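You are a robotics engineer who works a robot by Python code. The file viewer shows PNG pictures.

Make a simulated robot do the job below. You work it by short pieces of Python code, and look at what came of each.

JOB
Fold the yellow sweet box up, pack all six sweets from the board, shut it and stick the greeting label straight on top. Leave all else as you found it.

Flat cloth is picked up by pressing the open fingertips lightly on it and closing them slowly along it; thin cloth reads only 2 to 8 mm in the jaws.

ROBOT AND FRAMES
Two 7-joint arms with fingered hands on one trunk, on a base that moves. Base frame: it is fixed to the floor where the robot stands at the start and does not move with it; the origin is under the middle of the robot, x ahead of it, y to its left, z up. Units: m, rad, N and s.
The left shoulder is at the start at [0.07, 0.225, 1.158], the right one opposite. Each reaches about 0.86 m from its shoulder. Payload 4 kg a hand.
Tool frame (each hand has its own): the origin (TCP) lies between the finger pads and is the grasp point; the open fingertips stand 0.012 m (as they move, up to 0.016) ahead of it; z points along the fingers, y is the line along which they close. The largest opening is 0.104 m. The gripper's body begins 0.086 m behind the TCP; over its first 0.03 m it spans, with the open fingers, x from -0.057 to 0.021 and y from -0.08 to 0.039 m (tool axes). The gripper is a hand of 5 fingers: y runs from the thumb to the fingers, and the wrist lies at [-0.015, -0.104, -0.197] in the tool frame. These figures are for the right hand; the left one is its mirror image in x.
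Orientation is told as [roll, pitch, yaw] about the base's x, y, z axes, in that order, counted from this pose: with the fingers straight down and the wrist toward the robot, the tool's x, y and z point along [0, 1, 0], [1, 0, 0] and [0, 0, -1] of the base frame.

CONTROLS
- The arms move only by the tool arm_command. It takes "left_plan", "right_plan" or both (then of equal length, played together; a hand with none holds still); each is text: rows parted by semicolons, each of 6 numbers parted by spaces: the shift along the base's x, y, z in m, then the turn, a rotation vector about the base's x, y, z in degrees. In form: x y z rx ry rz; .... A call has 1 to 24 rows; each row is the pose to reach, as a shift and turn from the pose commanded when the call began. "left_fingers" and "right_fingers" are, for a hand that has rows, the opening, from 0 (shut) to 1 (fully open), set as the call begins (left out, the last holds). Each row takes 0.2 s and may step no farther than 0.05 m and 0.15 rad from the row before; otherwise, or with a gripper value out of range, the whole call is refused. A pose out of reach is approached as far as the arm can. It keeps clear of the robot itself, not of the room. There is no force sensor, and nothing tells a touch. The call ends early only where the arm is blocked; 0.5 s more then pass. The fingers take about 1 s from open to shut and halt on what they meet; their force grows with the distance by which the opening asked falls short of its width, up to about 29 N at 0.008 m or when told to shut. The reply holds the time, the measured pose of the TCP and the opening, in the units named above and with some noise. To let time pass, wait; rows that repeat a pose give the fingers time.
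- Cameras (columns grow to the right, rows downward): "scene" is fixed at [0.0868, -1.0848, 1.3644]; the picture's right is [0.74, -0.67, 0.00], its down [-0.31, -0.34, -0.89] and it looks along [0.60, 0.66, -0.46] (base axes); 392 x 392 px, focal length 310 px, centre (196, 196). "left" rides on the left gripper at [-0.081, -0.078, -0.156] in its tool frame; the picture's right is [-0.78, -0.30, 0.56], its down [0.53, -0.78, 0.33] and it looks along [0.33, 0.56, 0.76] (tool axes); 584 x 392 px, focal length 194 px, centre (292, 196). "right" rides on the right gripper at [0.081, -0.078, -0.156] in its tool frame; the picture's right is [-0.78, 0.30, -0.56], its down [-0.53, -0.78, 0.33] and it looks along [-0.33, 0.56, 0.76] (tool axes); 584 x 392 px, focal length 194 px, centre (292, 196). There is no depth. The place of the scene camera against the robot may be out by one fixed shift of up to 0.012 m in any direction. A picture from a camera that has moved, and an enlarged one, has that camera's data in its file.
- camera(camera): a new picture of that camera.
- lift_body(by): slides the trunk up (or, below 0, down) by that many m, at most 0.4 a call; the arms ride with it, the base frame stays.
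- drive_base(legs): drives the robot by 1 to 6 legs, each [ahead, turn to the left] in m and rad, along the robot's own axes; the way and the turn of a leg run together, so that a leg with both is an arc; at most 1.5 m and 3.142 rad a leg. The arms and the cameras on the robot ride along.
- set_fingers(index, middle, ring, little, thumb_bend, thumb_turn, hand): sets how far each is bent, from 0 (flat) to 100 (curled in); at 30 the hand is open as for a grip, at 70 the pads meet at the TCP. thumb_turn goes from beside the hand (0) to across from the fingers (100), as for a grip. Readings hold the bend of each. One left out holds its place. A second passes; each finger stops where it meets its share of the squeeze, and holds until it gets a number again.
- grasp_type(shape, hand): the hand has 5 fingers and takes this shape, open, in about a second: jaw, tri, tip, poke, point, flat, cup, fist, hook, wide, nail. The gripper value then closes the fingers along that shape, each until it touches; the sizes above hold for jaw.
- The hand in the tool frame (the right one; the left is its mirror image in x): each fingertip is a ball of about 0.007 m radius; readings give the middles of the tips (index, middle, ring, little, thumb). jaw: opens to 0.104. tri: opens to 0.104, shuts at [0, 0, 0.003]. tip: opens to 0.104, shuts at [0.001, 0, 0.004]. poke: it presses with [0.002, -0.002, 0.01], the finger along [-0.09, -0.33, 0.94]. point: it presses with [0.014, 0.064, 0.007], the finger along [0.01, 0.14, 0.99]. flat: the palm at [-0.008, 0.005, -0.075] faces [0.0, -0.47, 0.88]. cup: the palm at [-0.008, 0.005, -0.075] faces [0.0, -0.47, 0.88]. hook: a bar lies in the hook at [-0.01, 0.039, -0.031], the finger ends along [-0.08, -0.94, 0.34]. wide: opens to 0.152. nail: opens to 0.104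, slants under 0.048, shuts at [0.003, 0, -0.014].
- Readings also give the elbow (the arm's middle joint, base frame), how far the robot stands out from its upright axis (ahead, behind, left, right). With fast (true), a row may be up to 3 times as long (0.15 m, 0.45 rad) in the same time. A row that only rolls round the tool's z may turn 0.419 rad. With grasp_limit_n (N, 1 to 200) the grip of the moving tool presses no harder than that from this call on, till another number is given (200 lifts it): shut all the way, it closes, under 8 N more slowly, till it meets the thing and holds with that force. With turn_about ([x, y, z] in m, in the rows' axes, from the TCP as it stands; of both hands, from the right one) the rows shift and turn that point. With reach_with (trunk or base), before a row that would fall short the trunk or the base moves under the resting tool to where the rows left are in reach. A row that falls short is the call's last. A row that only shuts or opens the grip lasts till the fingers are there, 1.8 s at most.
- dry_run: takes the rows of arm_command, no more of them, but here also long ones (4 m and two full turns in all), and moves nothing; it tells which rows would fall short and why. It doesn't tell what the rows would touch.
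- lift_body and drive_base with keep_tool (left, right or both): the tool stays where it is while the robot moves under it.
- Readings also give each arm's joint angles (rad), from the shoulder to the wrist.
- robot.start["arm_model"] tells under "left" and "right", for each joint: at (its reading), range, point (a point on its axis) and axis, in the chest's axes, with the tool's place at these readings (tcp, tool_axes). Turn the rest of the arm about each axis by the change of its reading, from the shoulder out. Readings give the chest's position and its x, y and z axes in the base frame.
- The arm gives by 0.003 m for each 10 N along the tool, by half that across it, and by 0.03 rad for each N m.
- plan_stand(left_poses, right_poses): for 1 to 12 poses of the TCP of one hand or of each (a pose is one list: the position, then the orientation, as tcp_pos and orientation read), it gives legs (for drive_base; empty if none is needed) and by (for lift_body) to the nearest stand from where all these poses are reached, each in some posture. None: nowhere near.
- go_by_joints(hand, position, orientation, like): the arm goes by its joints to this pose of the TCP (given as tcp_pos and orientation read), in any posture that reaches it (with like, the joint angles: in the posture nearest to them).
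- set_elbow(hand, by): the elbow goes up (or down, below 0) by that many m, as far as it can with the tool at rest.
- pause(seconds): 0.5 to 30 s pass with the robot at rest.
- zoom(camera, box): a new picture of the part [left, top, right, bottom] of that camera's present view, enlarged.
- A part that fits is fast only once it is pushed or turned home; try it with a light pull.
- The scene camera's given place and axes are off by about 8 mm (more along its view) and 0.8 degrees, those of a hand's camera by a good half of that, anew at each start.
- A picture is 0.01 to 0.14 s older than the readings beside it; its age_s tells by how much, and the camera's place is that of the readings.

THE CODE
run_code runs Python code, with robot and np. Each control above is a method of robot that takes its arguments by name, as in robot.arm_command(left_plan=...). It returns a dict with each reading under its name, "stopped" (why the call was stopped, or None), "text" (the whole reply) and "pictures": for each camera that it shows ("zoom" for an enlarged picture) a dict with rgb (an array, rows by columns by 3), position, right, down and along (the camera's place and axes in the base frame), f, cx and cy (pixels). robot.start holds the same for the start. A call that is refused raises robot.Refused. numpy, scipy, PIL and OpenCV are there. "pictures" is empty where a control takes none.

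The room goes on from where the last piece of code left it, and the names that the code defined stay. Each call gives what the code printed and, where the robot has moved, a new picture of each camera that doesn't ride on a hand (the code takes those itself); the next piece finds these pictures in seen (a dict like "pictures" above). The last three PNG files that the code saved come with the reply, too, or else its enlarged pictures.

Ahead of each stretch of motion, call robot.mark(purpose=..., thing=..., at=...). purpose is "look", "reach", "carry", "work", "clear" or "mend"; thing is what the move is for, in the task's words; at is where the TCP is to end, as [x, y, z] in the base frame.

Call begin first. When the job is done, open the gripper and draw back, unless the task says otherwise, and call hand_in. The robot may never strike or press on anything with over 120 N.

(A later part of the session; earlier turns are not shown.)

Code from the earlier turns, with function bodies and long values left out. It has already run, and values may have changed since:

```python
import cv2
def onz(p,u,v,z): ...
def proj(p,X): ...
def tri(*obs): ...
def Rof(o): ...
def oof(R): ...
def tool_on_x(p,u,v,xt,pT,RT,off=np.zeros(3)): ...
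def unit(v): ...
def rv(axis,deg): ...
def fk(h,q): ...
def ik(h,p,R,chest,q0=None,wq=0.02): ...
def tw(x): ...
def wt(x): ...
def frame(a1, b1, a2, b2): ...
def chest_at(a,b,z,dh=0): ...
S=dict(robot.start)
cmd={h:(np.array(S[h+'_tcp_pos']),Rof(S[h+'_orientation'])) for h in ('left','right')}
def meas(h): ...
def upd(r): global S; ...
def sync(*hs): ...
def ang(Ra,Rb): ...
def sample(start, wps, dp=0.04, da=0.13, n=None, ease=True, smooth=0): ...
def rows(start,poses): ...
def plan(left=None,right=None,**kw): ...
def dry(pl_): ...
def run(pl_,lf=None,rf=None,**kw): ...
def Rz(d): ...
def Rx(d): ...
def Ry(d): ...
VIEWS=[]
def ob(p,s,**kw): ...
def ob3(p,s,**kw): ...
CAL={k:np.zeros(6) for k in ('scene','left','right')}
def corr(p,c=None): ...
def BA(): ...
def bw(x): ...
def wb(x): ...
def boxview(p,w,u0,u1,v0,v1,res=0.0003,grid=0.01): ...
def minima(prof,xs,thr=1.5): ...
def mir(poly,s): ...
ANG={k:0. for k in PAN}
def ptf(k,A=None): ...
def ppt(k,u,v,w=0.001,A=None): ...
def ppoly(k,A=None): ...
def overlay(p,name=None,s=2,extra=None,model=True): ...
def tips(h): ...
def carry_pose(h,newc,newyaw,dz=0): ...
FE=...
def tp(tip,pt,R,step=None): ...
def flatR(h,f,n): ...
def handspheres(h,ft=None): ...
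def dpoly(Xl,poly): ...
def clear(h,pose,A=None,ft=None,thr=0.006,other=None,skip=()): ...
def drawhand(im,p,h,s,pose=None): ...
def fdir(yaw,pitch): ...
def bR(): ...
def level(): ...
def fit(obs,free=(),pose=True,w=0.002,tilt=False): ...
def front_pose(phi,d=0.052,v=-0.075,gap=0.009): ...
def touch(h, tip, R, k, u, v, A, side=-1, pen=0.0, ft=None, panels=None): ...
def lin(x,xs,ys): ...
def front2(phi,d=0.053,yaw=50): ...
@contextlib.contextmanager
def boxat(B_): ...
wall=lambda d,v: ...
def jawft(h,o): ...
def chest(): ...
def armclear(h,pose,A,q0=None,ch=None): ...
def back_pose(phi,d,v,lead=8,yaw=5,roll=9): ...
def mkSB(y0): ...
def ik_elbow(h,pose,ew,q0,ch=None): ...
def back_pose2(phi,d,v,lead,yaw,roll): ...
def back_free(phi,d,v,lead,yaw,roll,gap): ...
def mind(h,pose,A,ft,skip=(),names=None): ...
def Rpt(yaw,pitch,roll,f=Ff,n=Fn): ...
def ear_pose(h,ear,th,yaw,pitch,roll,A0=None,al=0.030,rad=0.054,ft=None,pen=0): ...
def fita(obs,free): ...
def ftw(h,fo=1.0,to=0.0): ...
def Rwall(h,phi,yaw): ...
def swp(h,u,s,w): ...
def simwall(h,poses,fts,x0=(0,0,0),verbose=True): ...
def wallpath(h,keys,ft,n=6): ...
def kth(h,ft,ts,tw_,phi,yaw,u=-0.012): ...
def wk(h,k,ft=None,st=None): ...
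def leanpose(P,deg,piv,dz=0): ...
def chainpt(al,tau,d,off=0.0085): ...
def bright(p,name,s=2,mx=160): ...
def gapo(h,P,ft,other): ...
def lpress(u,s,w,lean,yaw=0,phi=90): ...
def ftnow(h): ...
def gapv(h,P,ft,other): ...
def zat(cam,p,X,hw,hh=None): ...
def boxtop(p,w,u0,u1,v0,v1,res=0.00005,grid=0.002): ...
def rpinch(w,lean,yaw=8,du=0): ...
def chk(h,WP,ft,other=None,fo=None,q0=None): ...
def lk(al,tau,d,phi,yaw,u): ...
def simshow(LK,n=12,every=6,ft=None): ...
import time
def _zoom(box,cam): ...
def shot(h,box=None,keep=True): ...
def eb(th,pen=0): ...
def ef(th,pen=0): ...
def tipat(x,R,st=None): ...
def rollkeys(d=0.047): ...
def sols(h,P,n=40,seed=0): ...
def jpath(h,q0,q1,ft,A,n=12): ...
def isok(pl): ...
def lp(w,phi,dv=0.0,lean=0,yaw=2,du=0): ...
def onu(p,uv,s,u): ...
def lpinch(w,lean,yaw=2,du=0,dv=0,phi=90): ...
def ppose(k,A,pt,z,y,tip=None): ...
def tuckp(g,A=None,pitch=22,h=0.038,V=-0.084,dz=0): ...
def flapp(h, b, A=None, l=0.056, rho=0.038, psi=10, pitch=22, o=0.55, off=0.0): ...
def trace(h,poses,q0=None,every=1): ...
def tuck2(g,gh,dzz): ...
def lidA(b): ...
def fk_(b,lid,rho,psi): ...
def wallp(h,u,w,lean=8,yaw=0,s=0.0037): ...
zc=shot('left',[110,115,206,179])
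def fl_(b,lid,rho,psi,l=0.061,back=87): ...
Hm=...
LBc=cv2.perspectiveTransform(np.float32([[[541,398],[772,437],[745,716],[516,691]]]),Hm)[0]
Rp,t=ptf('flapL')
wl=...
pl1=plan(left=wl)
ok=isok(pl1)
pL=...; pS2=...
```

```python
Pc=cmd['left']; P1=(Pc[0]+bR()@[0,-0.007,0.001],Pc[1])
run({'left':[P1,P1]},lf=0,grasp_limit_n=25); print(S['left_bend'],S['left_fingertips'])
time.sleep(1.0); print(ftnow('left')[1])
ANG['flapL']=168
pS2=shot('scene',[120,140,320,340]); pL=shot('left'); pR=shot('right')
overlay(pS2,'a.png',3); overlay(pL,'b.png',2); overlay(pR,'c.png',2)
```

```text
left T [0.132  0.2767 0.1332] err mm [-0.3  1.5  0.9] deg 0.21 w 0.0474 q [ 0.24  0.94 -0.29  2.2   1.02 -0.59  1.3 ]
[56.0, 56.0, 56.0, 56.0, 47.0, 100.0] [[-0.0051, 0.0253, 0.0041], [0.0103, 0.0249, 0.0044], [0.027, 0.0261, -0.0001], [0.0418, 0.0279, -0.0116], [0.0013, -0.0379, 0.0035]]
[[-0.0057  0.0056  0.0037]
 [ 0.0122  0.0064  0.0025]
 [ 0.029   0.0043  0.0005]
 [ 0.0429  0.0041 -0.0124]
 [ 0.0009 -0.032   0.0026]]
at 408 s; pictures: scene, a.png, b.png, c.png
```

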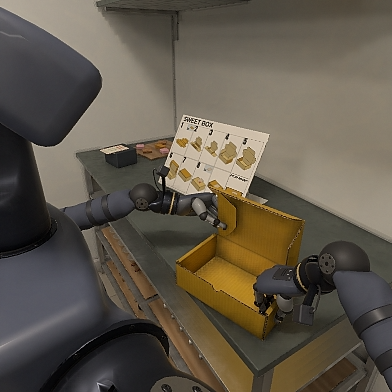

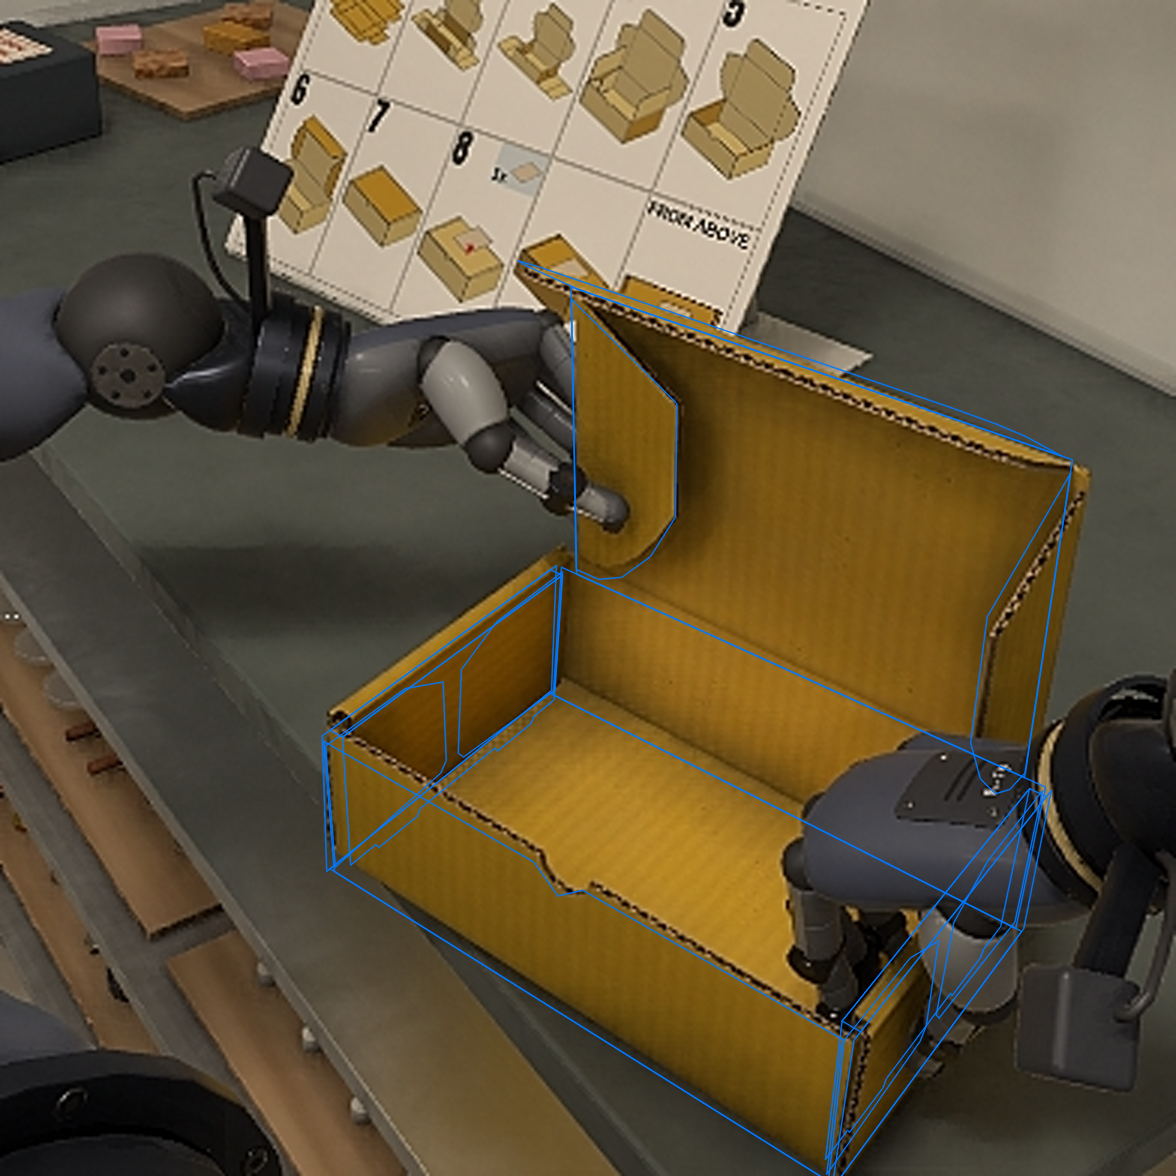

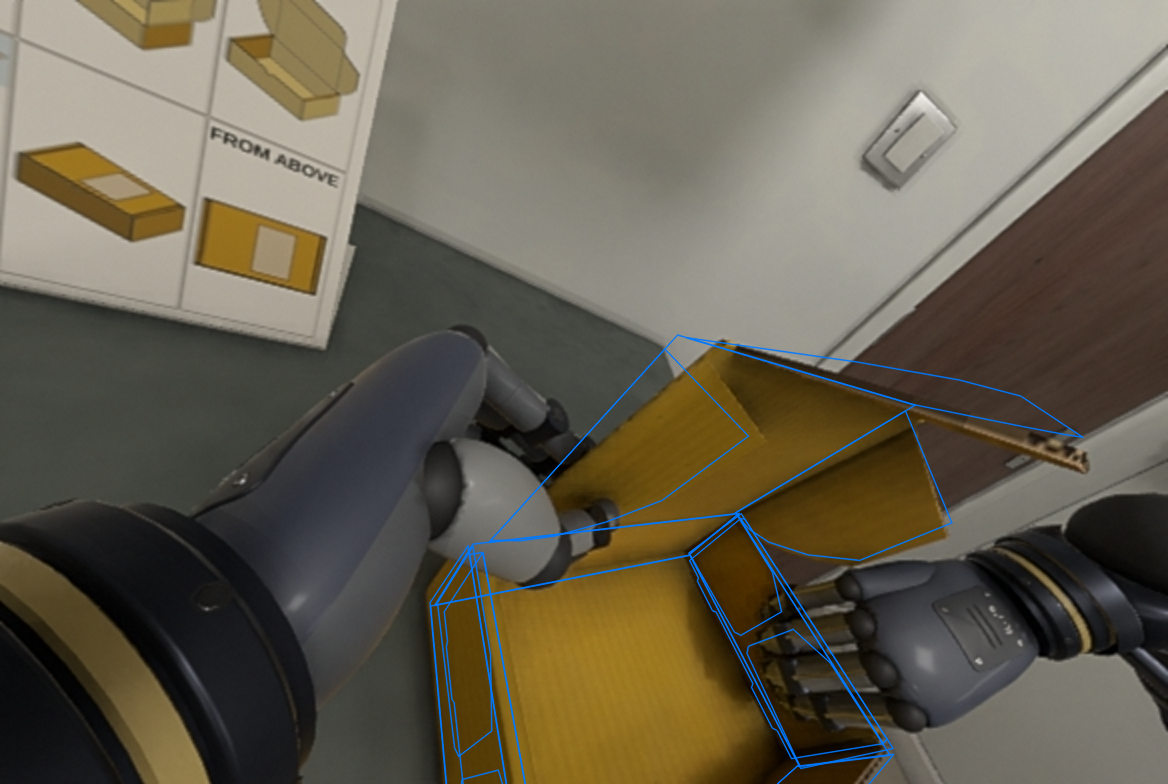

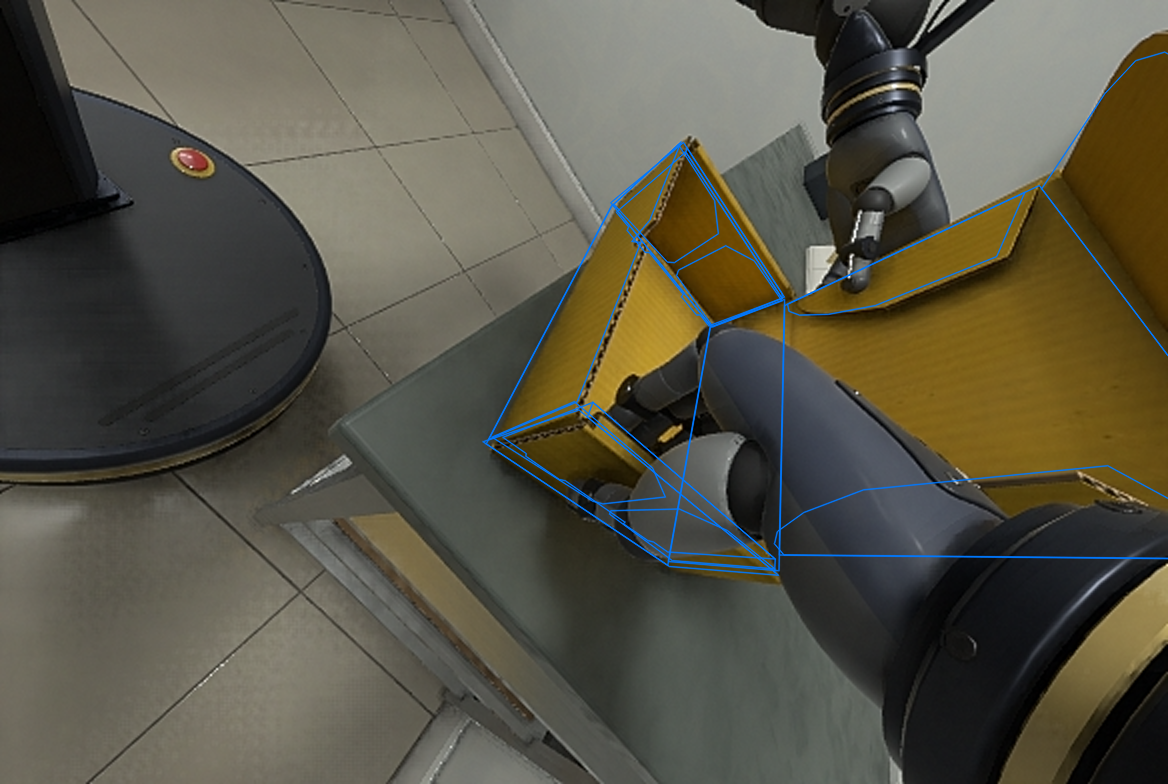

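```python
print(ftnow('left')[1][[0,4]])
zb=shot('scene',[120,122,186,188]); bright(zb,'a.png',3,mx=170)
print(len(VIEWS))
# earlier pictures that look at the board
Xb=tw([0.4,1.24,0.02]); cand=[]
for i,p in enumerate(VIEWS):
    if p['cam']=='scene': continue
    c=corr(p); d=(Xb-c['position'])@c['along']
    if d>0.05:
        uv=proj(c,Xb); H,W=p['rgb'].shape[:2]
        if 0<uv[0]<W and 0<uv[1]<H: cand.append((round(c['f']/d),i,p['cam'],np.round(uv).tolist(),np.round(wt(c['position']),2).tolist()))
for c_ in sorted(cand,reverse=True)[:10]: print(c_)
```

```text
[[-0.0055 -0.0022  0.0014]
 [ 0.0005 -0.0195  0.0011]]
211
(858, 5, 'right', [324.0, 242.0], [-0.24, 0.58, 0.26])
(550, 116, 'right', [575.0, 133.0], [0.02, -0.17, 0.16])
(304, 0, 'left', [184.0, 242.0], [-0.25, 1.09, 0.35])
(279, 34, 'right', [58.0, 9.0], [-0.12, -0.03, 0.19])
(266, 51, 'left', [22.0, 341.0], [-0.08, -0.03, 0.18])
(262, 36, 'right', [64.0, 39.0], [-0.19, -0.03, 0.13])
(253, 38, 'right', [65.0, 57.0], [-0.22, -0.03, 0.08])
(248, 32, 'right', [57.0, 73.0], [-0.24, -0.02, -0.02])
(236, 49, 'left', [49.0, 287.0], [-0.07, -0.04, 0.18])
(219, 1, 'right', [278.0, 122.0], [-0.24, 0.58, 0.26])
at 408 s; pictures: scene, a.png
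```

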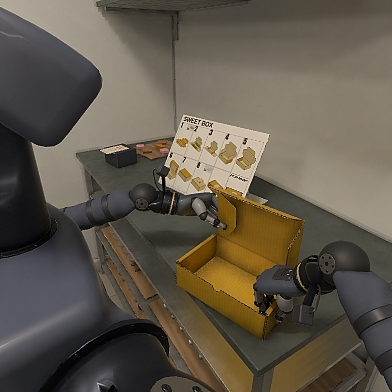

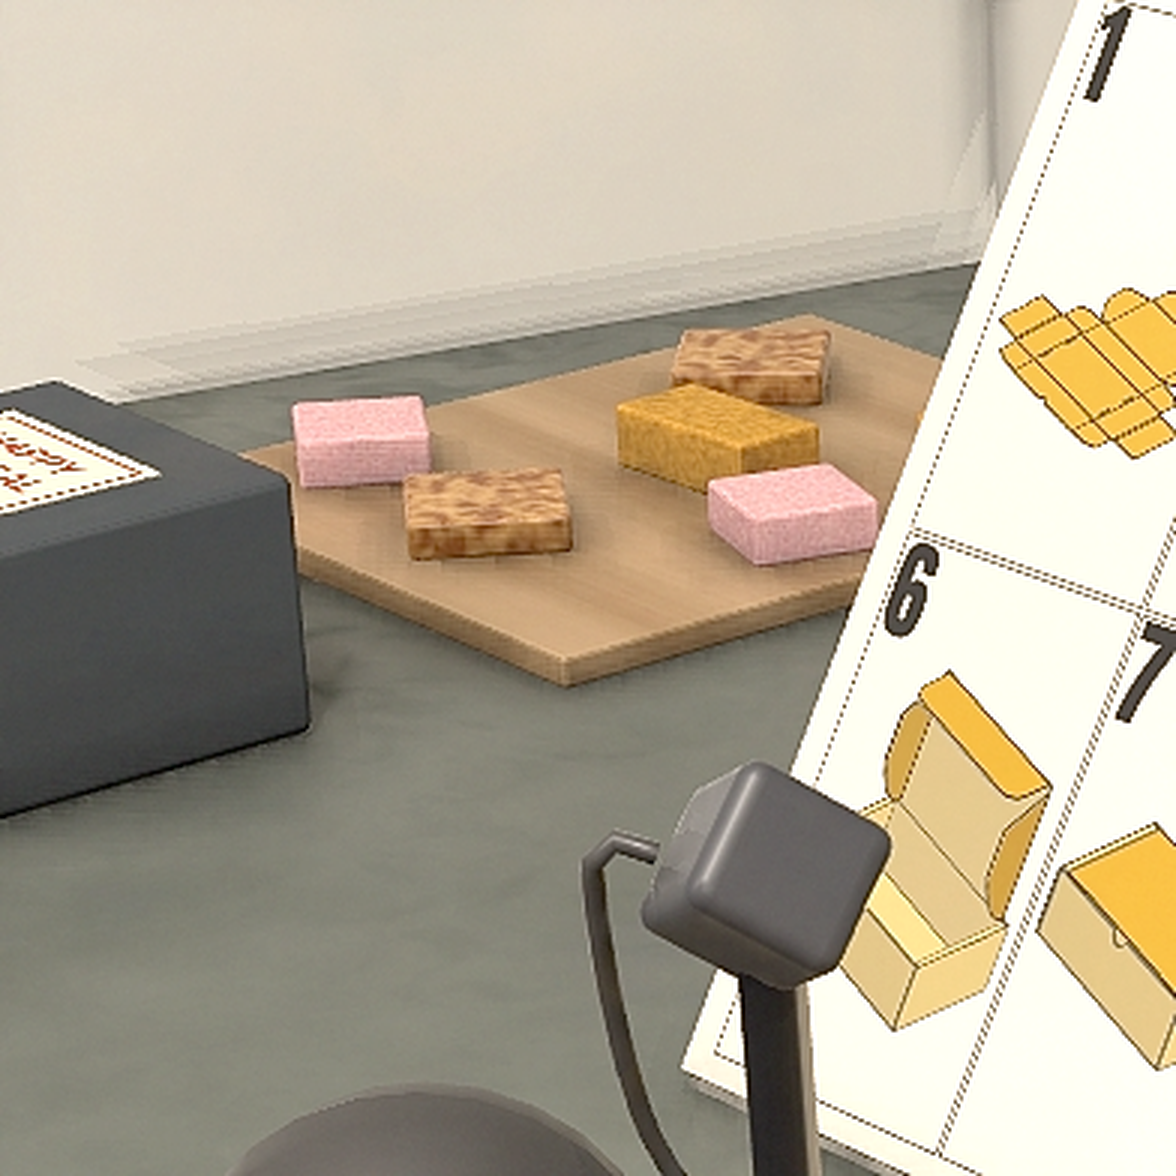

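```python
import inspect
import linecache
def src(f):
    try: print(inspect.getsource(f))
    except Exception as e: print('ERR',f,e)
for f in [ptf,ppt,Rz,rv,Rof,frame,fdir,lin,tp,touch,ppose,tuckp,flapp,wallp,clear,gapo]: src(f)
print(S.keys())
for k in S:
    if k!='text': print(k,S[k])
ps=shot('scene'); pl_=shot('left'); pr=shot('right')
overlay(ps,'a.png',3,model=False); overlay(pl_,'b.png',2,model=False); overlay(pr,'c.png',2,model=False)
```

```text
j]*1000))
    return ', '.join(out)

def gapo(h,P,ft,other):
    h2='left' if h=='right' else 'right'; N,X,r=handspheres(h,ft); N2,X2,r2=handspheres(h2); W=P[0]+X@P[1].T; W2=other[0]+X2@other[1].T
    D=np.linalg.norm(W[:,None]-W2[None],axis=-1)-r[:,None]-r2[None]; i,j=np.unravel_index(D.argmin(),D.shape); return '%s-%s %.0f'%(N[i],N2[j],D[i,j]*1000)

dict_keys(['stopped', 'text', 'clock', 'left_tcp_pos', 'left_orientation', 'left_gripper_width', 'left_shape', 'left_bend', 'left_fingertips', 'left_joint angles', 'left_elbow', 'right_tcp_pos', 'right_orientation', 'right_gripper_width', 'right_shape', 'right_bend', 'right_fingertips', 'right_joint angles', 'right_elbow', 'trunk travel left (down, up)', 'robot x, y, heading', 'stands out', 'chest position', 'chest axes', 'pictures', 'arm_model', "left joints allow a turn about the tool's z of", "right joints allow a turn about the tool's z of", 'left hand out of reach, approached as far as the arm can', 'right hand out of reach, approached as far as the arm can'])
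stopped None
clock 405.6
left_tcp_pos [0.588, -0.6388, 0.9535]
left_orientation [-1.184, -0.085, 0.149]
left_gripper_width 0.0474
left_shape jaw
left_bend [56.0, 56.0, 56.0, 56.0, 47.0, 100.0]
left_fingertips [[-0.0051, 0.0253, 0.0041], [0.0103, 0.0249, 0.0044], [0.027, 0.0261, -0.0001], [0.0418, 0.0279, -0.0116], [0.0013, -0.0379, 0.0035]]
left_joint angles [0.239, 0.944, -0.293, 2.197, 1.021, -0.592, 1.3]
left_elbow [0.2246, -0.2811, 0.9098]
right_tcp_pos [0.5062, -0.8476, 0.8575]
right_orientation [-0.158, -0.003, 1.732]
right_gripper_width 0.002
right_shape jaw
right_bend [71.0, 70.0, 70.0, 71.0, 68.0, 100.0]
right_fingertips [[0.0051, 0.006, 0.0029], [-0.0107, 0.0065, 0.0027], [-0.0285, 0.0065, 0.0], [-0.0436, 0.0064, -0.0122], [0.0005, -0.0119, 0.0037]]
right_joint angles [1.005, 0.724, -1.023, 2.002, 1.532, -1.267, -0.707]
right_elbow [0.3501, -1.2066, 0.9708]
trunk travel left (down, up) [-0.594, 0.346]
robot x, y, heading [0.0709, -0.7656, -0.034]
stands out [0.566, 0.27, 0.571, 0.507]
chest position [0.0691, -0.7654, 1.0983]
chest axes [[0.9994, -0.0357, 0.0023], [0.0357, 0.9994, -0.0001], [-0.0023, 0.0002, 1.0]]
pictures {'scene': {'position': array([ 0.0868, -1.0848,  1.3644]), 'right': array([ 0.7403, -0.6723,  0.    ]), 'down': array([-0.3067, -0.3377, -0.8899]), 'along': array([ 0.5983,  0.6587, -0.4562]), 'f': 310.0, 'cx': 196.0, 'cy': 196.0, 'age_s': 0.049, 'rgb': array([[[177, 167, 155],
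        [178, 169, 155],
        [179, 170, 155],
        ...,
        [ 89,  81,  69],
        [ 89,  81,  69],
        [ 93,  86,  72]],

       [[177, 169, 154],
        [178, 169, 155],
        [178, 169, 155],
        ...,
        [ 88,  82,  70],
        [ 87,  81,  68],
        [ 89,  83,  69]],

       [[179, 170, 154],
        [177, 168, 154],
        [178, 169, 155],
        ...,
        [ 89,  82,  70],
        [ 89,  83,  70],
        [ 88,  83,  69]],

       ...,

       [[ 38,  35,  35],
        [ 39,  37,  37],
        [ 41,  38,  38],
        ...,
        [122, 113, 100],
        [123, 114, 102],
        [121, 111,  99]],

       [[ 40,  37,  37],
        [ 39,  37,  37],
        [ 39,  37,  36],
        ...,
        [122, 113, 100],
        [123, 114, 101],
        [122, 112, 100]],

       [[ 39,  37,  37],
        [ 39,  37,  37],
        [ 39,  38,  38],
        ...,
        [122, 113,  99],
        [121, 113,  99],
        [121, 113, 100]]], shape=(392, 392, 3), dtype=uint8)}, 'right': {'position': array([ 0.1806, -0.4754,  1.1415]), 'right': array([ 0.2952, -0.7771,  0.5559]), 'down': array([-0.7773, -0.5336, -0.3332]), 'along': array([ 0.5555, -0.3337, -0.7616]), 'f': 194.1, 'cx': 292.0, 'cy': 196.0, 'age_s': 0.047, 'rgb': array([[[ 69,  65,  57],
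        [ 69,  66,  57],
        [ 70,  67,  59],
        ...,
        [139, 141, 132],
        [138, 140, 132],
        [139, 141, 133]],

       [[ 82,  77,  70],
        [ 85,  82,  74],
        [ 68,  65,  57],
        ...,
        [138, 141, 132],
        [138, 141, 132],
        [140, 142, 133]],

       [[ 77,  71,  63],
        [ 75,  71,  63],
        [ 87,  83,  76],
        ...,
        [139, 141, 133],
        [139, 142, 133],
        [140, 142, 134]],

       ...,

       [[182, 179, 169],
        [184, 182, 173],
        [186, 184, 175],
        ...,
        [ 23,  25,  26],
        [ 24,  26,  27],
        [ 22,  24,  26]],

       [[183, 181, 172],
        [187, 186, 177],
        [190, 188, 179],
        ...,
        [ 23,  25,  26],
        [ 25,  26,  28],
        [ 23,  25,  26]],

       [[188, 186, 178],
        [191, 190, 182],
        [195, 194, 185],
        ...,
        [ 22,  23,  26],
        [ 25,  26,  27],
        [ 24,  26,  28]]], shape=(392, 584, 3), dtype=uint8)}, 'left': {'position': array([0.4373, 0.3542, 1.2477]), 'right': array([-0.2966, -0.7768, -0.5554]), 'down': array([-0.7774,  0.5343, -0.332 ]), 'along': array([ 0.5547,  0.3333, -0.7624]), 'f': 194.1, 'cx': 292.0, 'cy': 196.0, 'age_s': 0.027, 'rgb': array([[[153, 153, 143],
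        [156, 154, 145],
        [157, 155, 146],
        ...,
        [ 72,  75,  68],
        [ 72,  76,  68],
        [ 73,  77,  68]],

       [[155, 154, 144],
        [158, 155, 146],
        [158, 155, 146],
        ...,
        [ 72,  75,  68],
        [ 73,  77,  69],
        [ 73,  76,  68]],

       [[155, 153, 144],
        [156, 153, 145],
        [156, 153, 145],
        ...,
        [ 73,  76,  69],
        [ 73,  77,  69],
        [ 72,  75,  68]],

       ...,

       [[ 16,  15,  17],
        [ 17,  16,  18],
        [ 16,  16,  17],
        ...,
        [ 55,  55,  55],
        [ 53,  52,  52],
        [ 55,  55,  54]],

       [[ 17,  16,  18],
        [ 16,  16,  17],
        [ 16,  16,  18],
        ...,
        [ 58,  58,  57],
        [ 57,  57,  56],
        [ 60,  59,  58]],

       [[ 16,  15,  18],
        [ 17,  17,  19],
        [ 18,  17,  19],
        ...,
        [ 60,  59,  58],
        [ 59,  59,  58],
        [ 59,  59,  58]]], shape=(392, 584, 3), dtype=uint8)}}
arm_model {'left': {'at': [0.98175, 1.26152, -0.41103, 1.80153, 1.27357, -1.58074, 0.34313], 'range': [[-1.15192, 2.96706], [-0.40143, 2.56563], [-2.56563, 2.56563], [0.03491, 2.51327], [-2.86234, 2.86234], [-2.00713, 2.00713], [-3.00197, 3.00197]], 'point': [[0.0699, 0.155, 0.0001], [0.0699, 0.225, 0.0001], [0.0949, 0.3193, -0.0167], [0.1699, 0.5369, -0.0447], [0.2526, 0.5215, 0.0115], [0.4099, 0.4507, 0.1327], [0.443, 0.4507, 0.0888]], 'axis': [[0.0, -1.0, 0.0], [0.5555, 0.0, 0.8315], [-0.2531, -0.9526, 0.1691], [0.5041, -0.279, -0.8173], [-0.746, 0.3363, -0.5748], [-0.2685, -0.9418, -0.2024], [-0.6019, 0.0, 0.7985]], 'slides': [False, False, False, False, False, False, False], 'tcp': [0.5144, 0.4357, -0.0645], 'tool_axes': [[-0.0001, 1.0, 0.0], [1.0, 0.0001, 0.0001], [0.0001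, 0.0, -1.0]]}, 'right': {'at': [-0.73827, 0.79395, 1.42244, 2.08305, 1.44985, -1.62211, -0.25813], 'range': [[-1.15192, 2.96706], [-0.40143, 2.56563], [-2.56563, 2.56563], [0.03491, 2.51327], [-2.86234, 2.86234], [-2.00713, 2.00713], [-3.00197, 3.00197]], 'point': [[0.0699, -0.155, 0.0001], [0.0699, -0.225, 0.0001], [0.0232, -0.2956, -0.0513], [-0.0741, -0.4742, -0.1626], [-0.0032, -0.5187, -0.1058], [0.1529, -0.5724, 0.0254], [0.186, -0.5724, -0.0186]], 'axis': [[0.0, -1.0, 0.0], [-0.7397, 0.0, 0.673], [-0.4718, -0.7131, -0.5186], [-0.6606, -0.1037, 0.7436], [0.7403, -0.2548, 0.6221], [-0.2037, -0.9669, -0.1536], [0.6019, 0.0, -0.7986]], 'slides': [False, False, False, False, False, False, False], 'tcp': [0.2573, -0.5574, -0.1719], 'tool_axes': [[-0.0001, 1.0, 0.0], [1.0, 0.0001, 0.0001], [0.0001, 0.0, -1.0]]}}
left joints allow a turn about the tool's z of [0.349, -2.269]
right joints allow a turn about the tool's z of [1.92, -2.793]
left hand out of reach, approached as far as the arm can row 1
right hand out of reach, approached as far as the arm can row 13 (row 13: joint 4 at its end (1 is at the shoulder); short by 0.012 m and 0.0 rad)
at 408 s; pictures: a.png, b.png, c.png
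```

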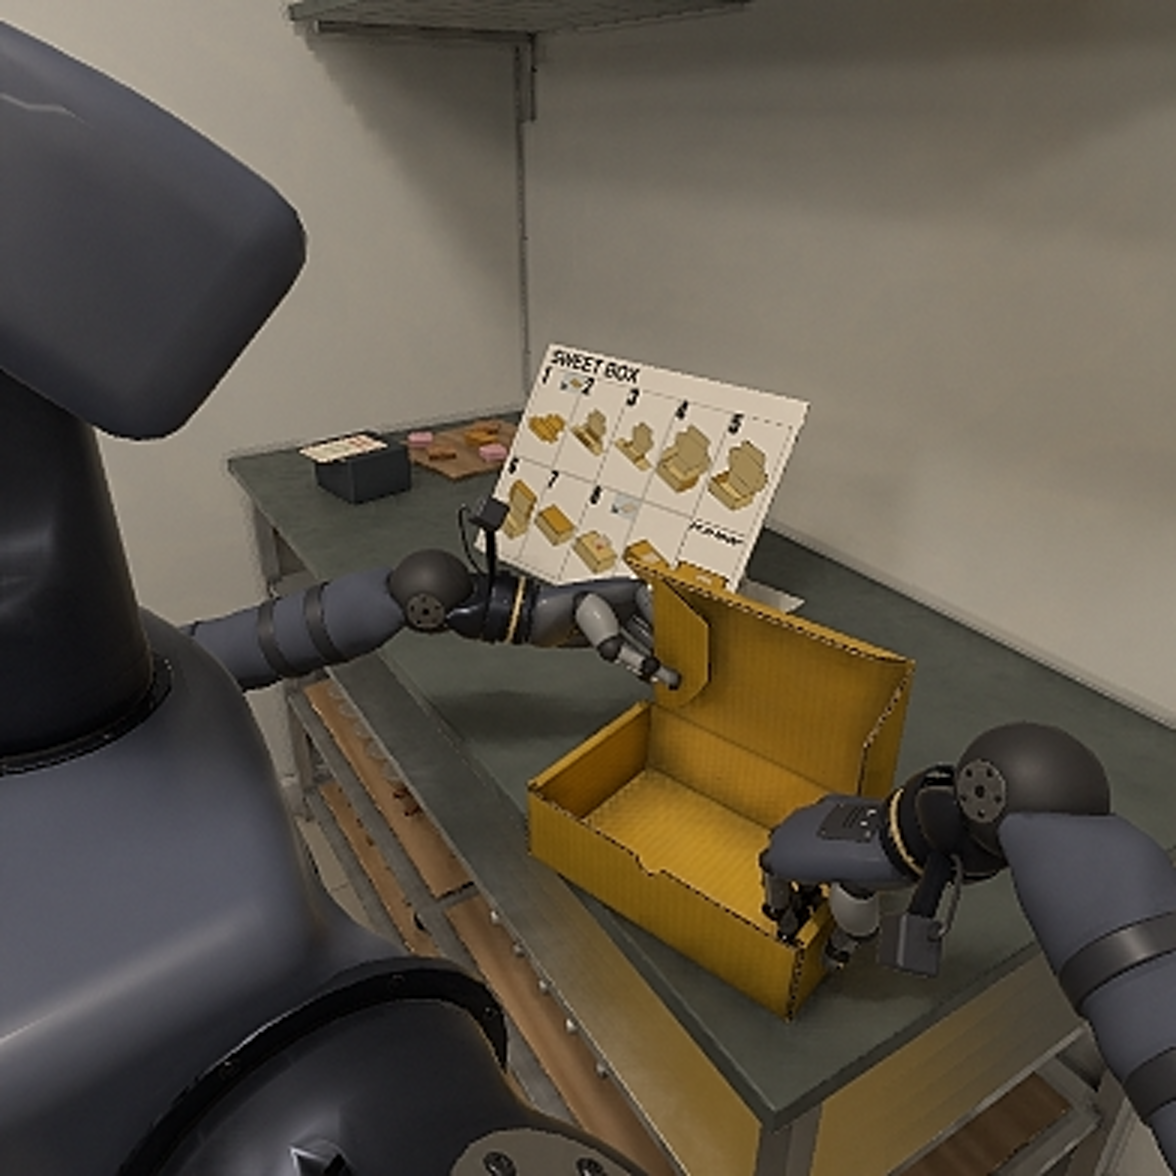

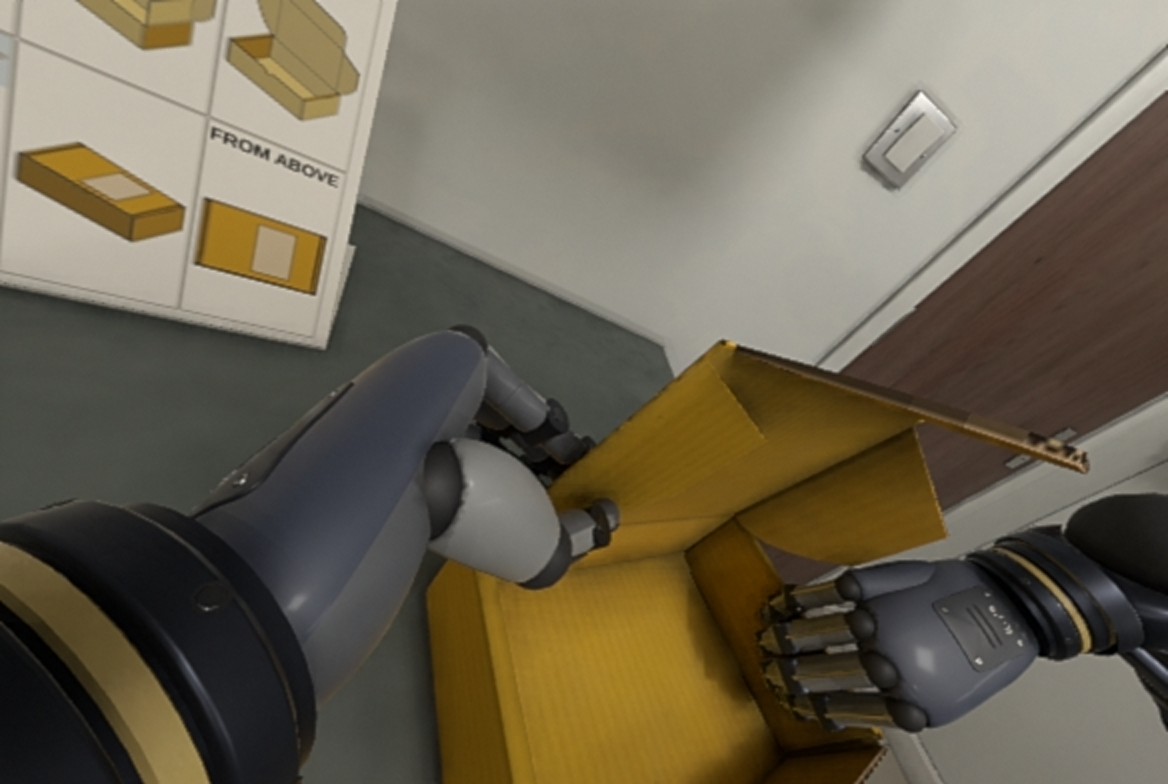

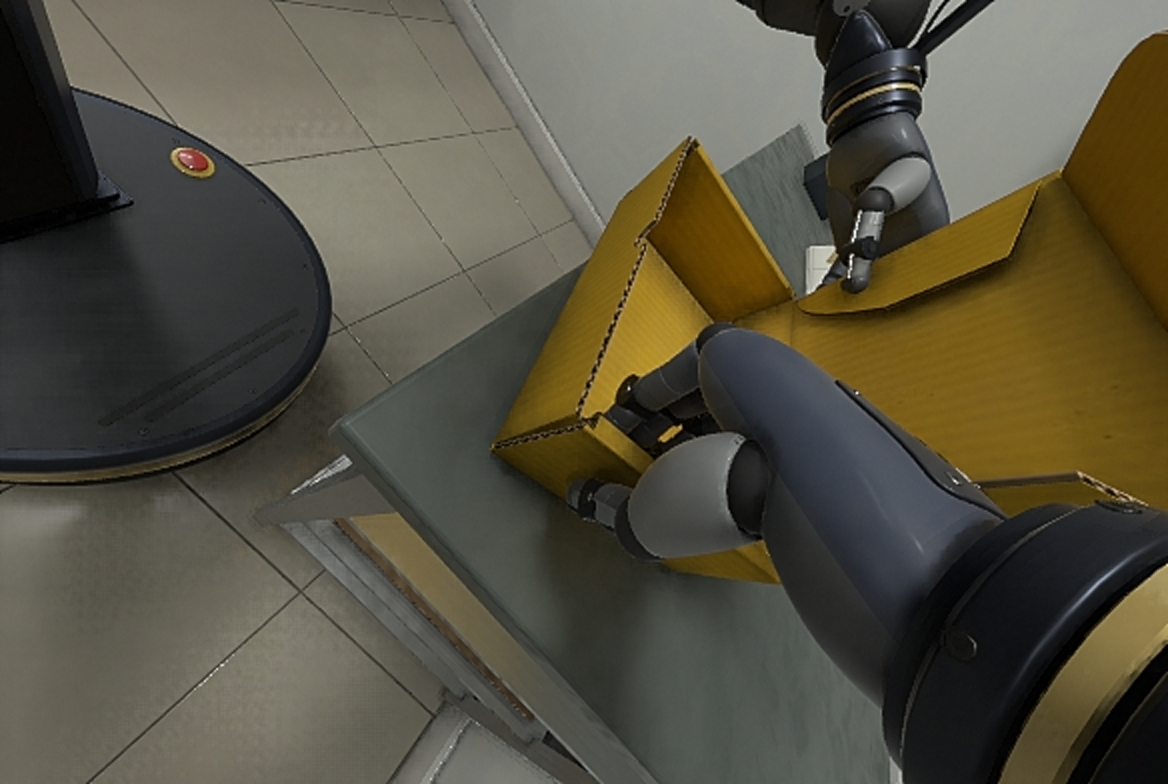

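```python
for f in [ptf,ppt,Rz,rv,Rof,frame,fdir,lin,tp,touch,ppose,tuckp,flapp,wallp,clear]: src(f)
print(FE)
print(CAL)
print('cmd L',wb(cmd['left'][0]),bR().T@cmd['left'][1]); print('cmd R',wb(cmd['right'][0]),bR().T@cmd['right'][1])
```

```text
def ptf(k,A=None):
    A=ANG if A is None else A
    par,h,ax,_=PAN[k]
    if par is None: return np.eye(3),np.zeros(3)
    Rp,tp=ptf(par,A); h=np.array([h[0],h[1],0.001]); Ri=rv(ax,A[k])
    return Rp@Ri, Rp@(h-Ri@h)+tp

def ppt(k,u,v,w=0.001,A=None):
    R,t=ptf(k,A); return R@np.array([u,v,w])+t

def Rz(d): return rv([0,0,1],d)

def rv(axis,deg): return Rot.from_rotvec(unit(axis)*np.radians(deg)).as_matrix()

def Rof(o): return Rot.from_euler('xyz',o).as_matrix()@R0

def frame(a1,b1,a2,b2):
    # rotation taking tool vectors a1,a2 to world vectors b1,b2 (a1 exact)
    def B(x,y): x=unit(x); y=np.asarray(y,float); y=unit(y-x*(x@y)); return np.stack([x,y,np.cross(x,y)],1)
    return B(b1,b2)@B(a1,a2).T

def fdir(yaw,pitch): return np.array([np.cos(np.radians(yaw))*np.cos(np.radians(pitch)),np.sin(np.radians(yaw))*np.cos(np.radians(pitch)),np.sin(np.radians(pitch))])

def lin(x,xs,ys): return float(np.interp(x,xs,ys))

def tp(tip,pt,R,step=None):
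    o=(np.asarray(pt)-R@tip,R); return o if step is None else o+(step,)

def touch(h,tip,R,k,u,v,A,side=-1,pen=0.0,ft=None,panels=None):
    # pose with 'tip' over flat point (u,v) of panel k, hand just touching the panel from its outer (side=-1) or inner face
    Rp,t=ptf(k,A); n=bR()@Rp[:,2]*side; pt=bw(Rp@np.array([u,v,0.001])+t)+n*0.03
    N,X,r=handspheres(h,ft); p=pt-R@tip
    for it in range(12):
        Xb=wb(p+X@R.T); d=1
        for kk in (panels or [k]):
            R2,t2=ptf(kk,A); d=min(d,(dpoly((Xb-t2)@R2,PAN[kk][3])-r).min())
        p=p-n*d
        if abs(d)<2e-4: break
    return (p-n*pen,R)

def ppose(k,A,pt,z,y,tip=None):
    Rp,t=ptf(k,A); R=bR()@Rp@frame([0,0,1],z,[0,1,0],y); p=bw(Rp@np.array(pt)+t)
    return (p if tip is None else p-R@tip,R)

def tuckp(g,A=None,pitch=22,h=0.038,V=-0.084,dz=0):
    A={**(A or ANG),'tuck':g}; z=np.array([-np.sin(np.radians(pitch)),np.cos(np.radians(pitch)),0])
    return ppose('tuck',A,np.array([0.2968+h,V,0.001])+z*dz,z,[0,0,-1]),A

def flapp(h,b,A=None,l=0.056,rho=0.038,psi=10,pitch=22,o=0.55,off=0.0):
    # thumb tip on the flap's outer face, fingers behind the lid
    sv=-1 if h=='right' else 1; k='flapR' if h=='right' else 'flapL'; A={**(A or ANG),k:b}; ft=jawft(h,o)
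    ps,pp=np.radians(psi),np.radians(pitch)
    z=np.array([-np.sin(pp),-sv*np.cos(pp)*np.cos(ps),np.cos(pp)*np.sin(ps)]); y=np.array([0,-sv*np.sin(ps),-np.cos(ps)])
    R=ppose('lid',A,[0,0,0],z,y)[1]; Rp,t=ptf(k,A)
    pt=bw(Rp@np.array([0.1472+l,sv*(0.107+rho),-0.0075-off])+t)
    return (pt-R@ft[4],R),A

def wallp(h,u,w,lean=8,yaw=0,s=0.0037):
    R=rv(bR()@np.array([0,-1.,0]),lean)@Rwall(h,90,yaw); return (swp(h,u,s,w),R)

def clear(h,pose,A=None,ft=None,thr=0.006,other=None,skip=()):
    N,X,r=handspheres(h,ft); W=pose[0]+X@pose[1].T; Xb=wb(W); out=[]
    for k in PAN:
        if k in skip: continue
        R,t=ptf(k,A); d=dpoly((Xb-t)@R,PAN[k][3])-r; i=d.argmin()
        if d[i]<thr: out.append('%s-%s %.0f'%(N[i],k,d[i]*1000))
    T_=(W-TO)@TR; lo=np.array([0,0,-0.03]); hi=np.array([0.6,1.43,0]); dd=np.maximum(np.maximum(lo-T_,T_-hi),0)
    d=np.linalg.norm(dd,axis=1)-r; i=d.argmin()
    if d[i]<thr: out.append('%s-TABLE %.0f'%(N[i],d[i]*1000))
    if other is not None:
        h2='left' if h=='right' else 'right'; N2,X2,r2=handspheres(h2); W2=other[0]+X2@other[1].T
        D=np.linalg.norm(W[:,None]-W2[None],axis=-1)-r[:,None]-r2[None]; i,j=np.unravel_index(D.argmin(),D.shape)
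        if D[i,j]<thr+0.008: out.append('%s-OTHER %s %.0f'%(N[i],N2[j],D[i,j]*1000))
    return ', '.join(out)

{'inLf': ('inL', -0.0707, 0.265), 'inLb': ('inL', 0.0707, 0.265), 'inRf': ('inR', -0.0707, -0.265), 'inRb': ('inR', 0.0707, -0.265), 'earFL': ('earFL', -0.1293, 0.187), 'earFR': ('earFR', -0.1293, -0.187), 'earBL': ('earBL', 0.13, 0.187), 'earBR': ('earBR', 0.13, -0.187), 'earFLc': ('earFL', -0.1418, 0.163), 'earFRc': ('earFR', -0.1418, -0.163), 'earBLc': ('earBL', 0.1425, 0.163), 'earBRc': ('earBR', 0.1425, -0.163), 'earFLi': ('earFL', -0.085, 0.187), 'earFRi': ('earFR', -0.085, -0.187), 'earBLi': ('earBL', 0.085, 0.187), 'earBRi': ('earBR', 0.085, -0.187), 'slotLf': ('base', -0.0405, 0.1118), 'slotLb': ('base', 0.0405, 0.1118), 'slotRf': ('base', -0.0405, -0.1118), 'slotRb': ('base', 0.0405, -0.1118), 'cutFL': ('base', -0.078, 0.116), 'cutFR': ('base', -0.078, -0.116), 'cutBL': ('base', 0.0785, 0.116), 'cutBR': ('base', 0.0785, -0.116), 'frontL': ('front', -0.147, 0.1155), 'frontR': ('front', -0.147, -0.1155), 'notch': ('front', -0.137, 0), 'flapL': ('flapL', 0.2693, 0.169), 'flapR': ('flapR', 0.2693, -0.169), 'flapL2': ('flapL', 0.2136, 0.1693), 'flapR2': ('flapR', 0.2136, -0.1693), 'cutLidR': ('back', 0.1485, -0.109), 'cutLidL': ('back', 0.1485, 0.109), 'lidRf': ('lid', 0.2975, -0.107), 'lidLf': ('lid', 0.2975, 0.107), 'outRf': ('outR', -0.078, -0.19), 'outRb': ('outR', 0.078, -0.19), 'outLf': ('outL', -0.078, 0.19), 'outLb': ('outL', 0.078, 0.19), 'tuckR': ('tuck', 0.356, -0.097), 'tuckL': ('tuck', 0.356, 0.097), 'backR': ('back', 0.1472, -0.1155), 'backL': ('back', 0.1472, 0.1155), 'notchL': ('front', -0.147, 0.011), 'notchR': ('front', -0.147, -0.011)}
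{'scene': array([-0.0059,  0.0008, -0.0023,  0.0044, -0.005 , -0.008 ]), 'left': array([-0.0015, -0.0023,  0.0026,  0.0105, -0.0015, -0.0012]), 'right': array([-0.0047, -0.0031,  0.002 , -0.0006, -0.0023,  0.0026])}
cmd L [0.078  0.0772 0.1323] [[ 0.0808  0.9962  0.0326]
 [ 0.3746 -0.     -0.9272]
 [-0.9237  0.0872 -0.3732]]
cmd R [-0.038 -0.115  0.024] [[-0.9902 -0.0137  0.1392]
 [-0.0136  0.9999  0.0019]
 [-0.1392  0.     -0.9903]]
at 408 s; pictures: none, as the robot has not moved
```

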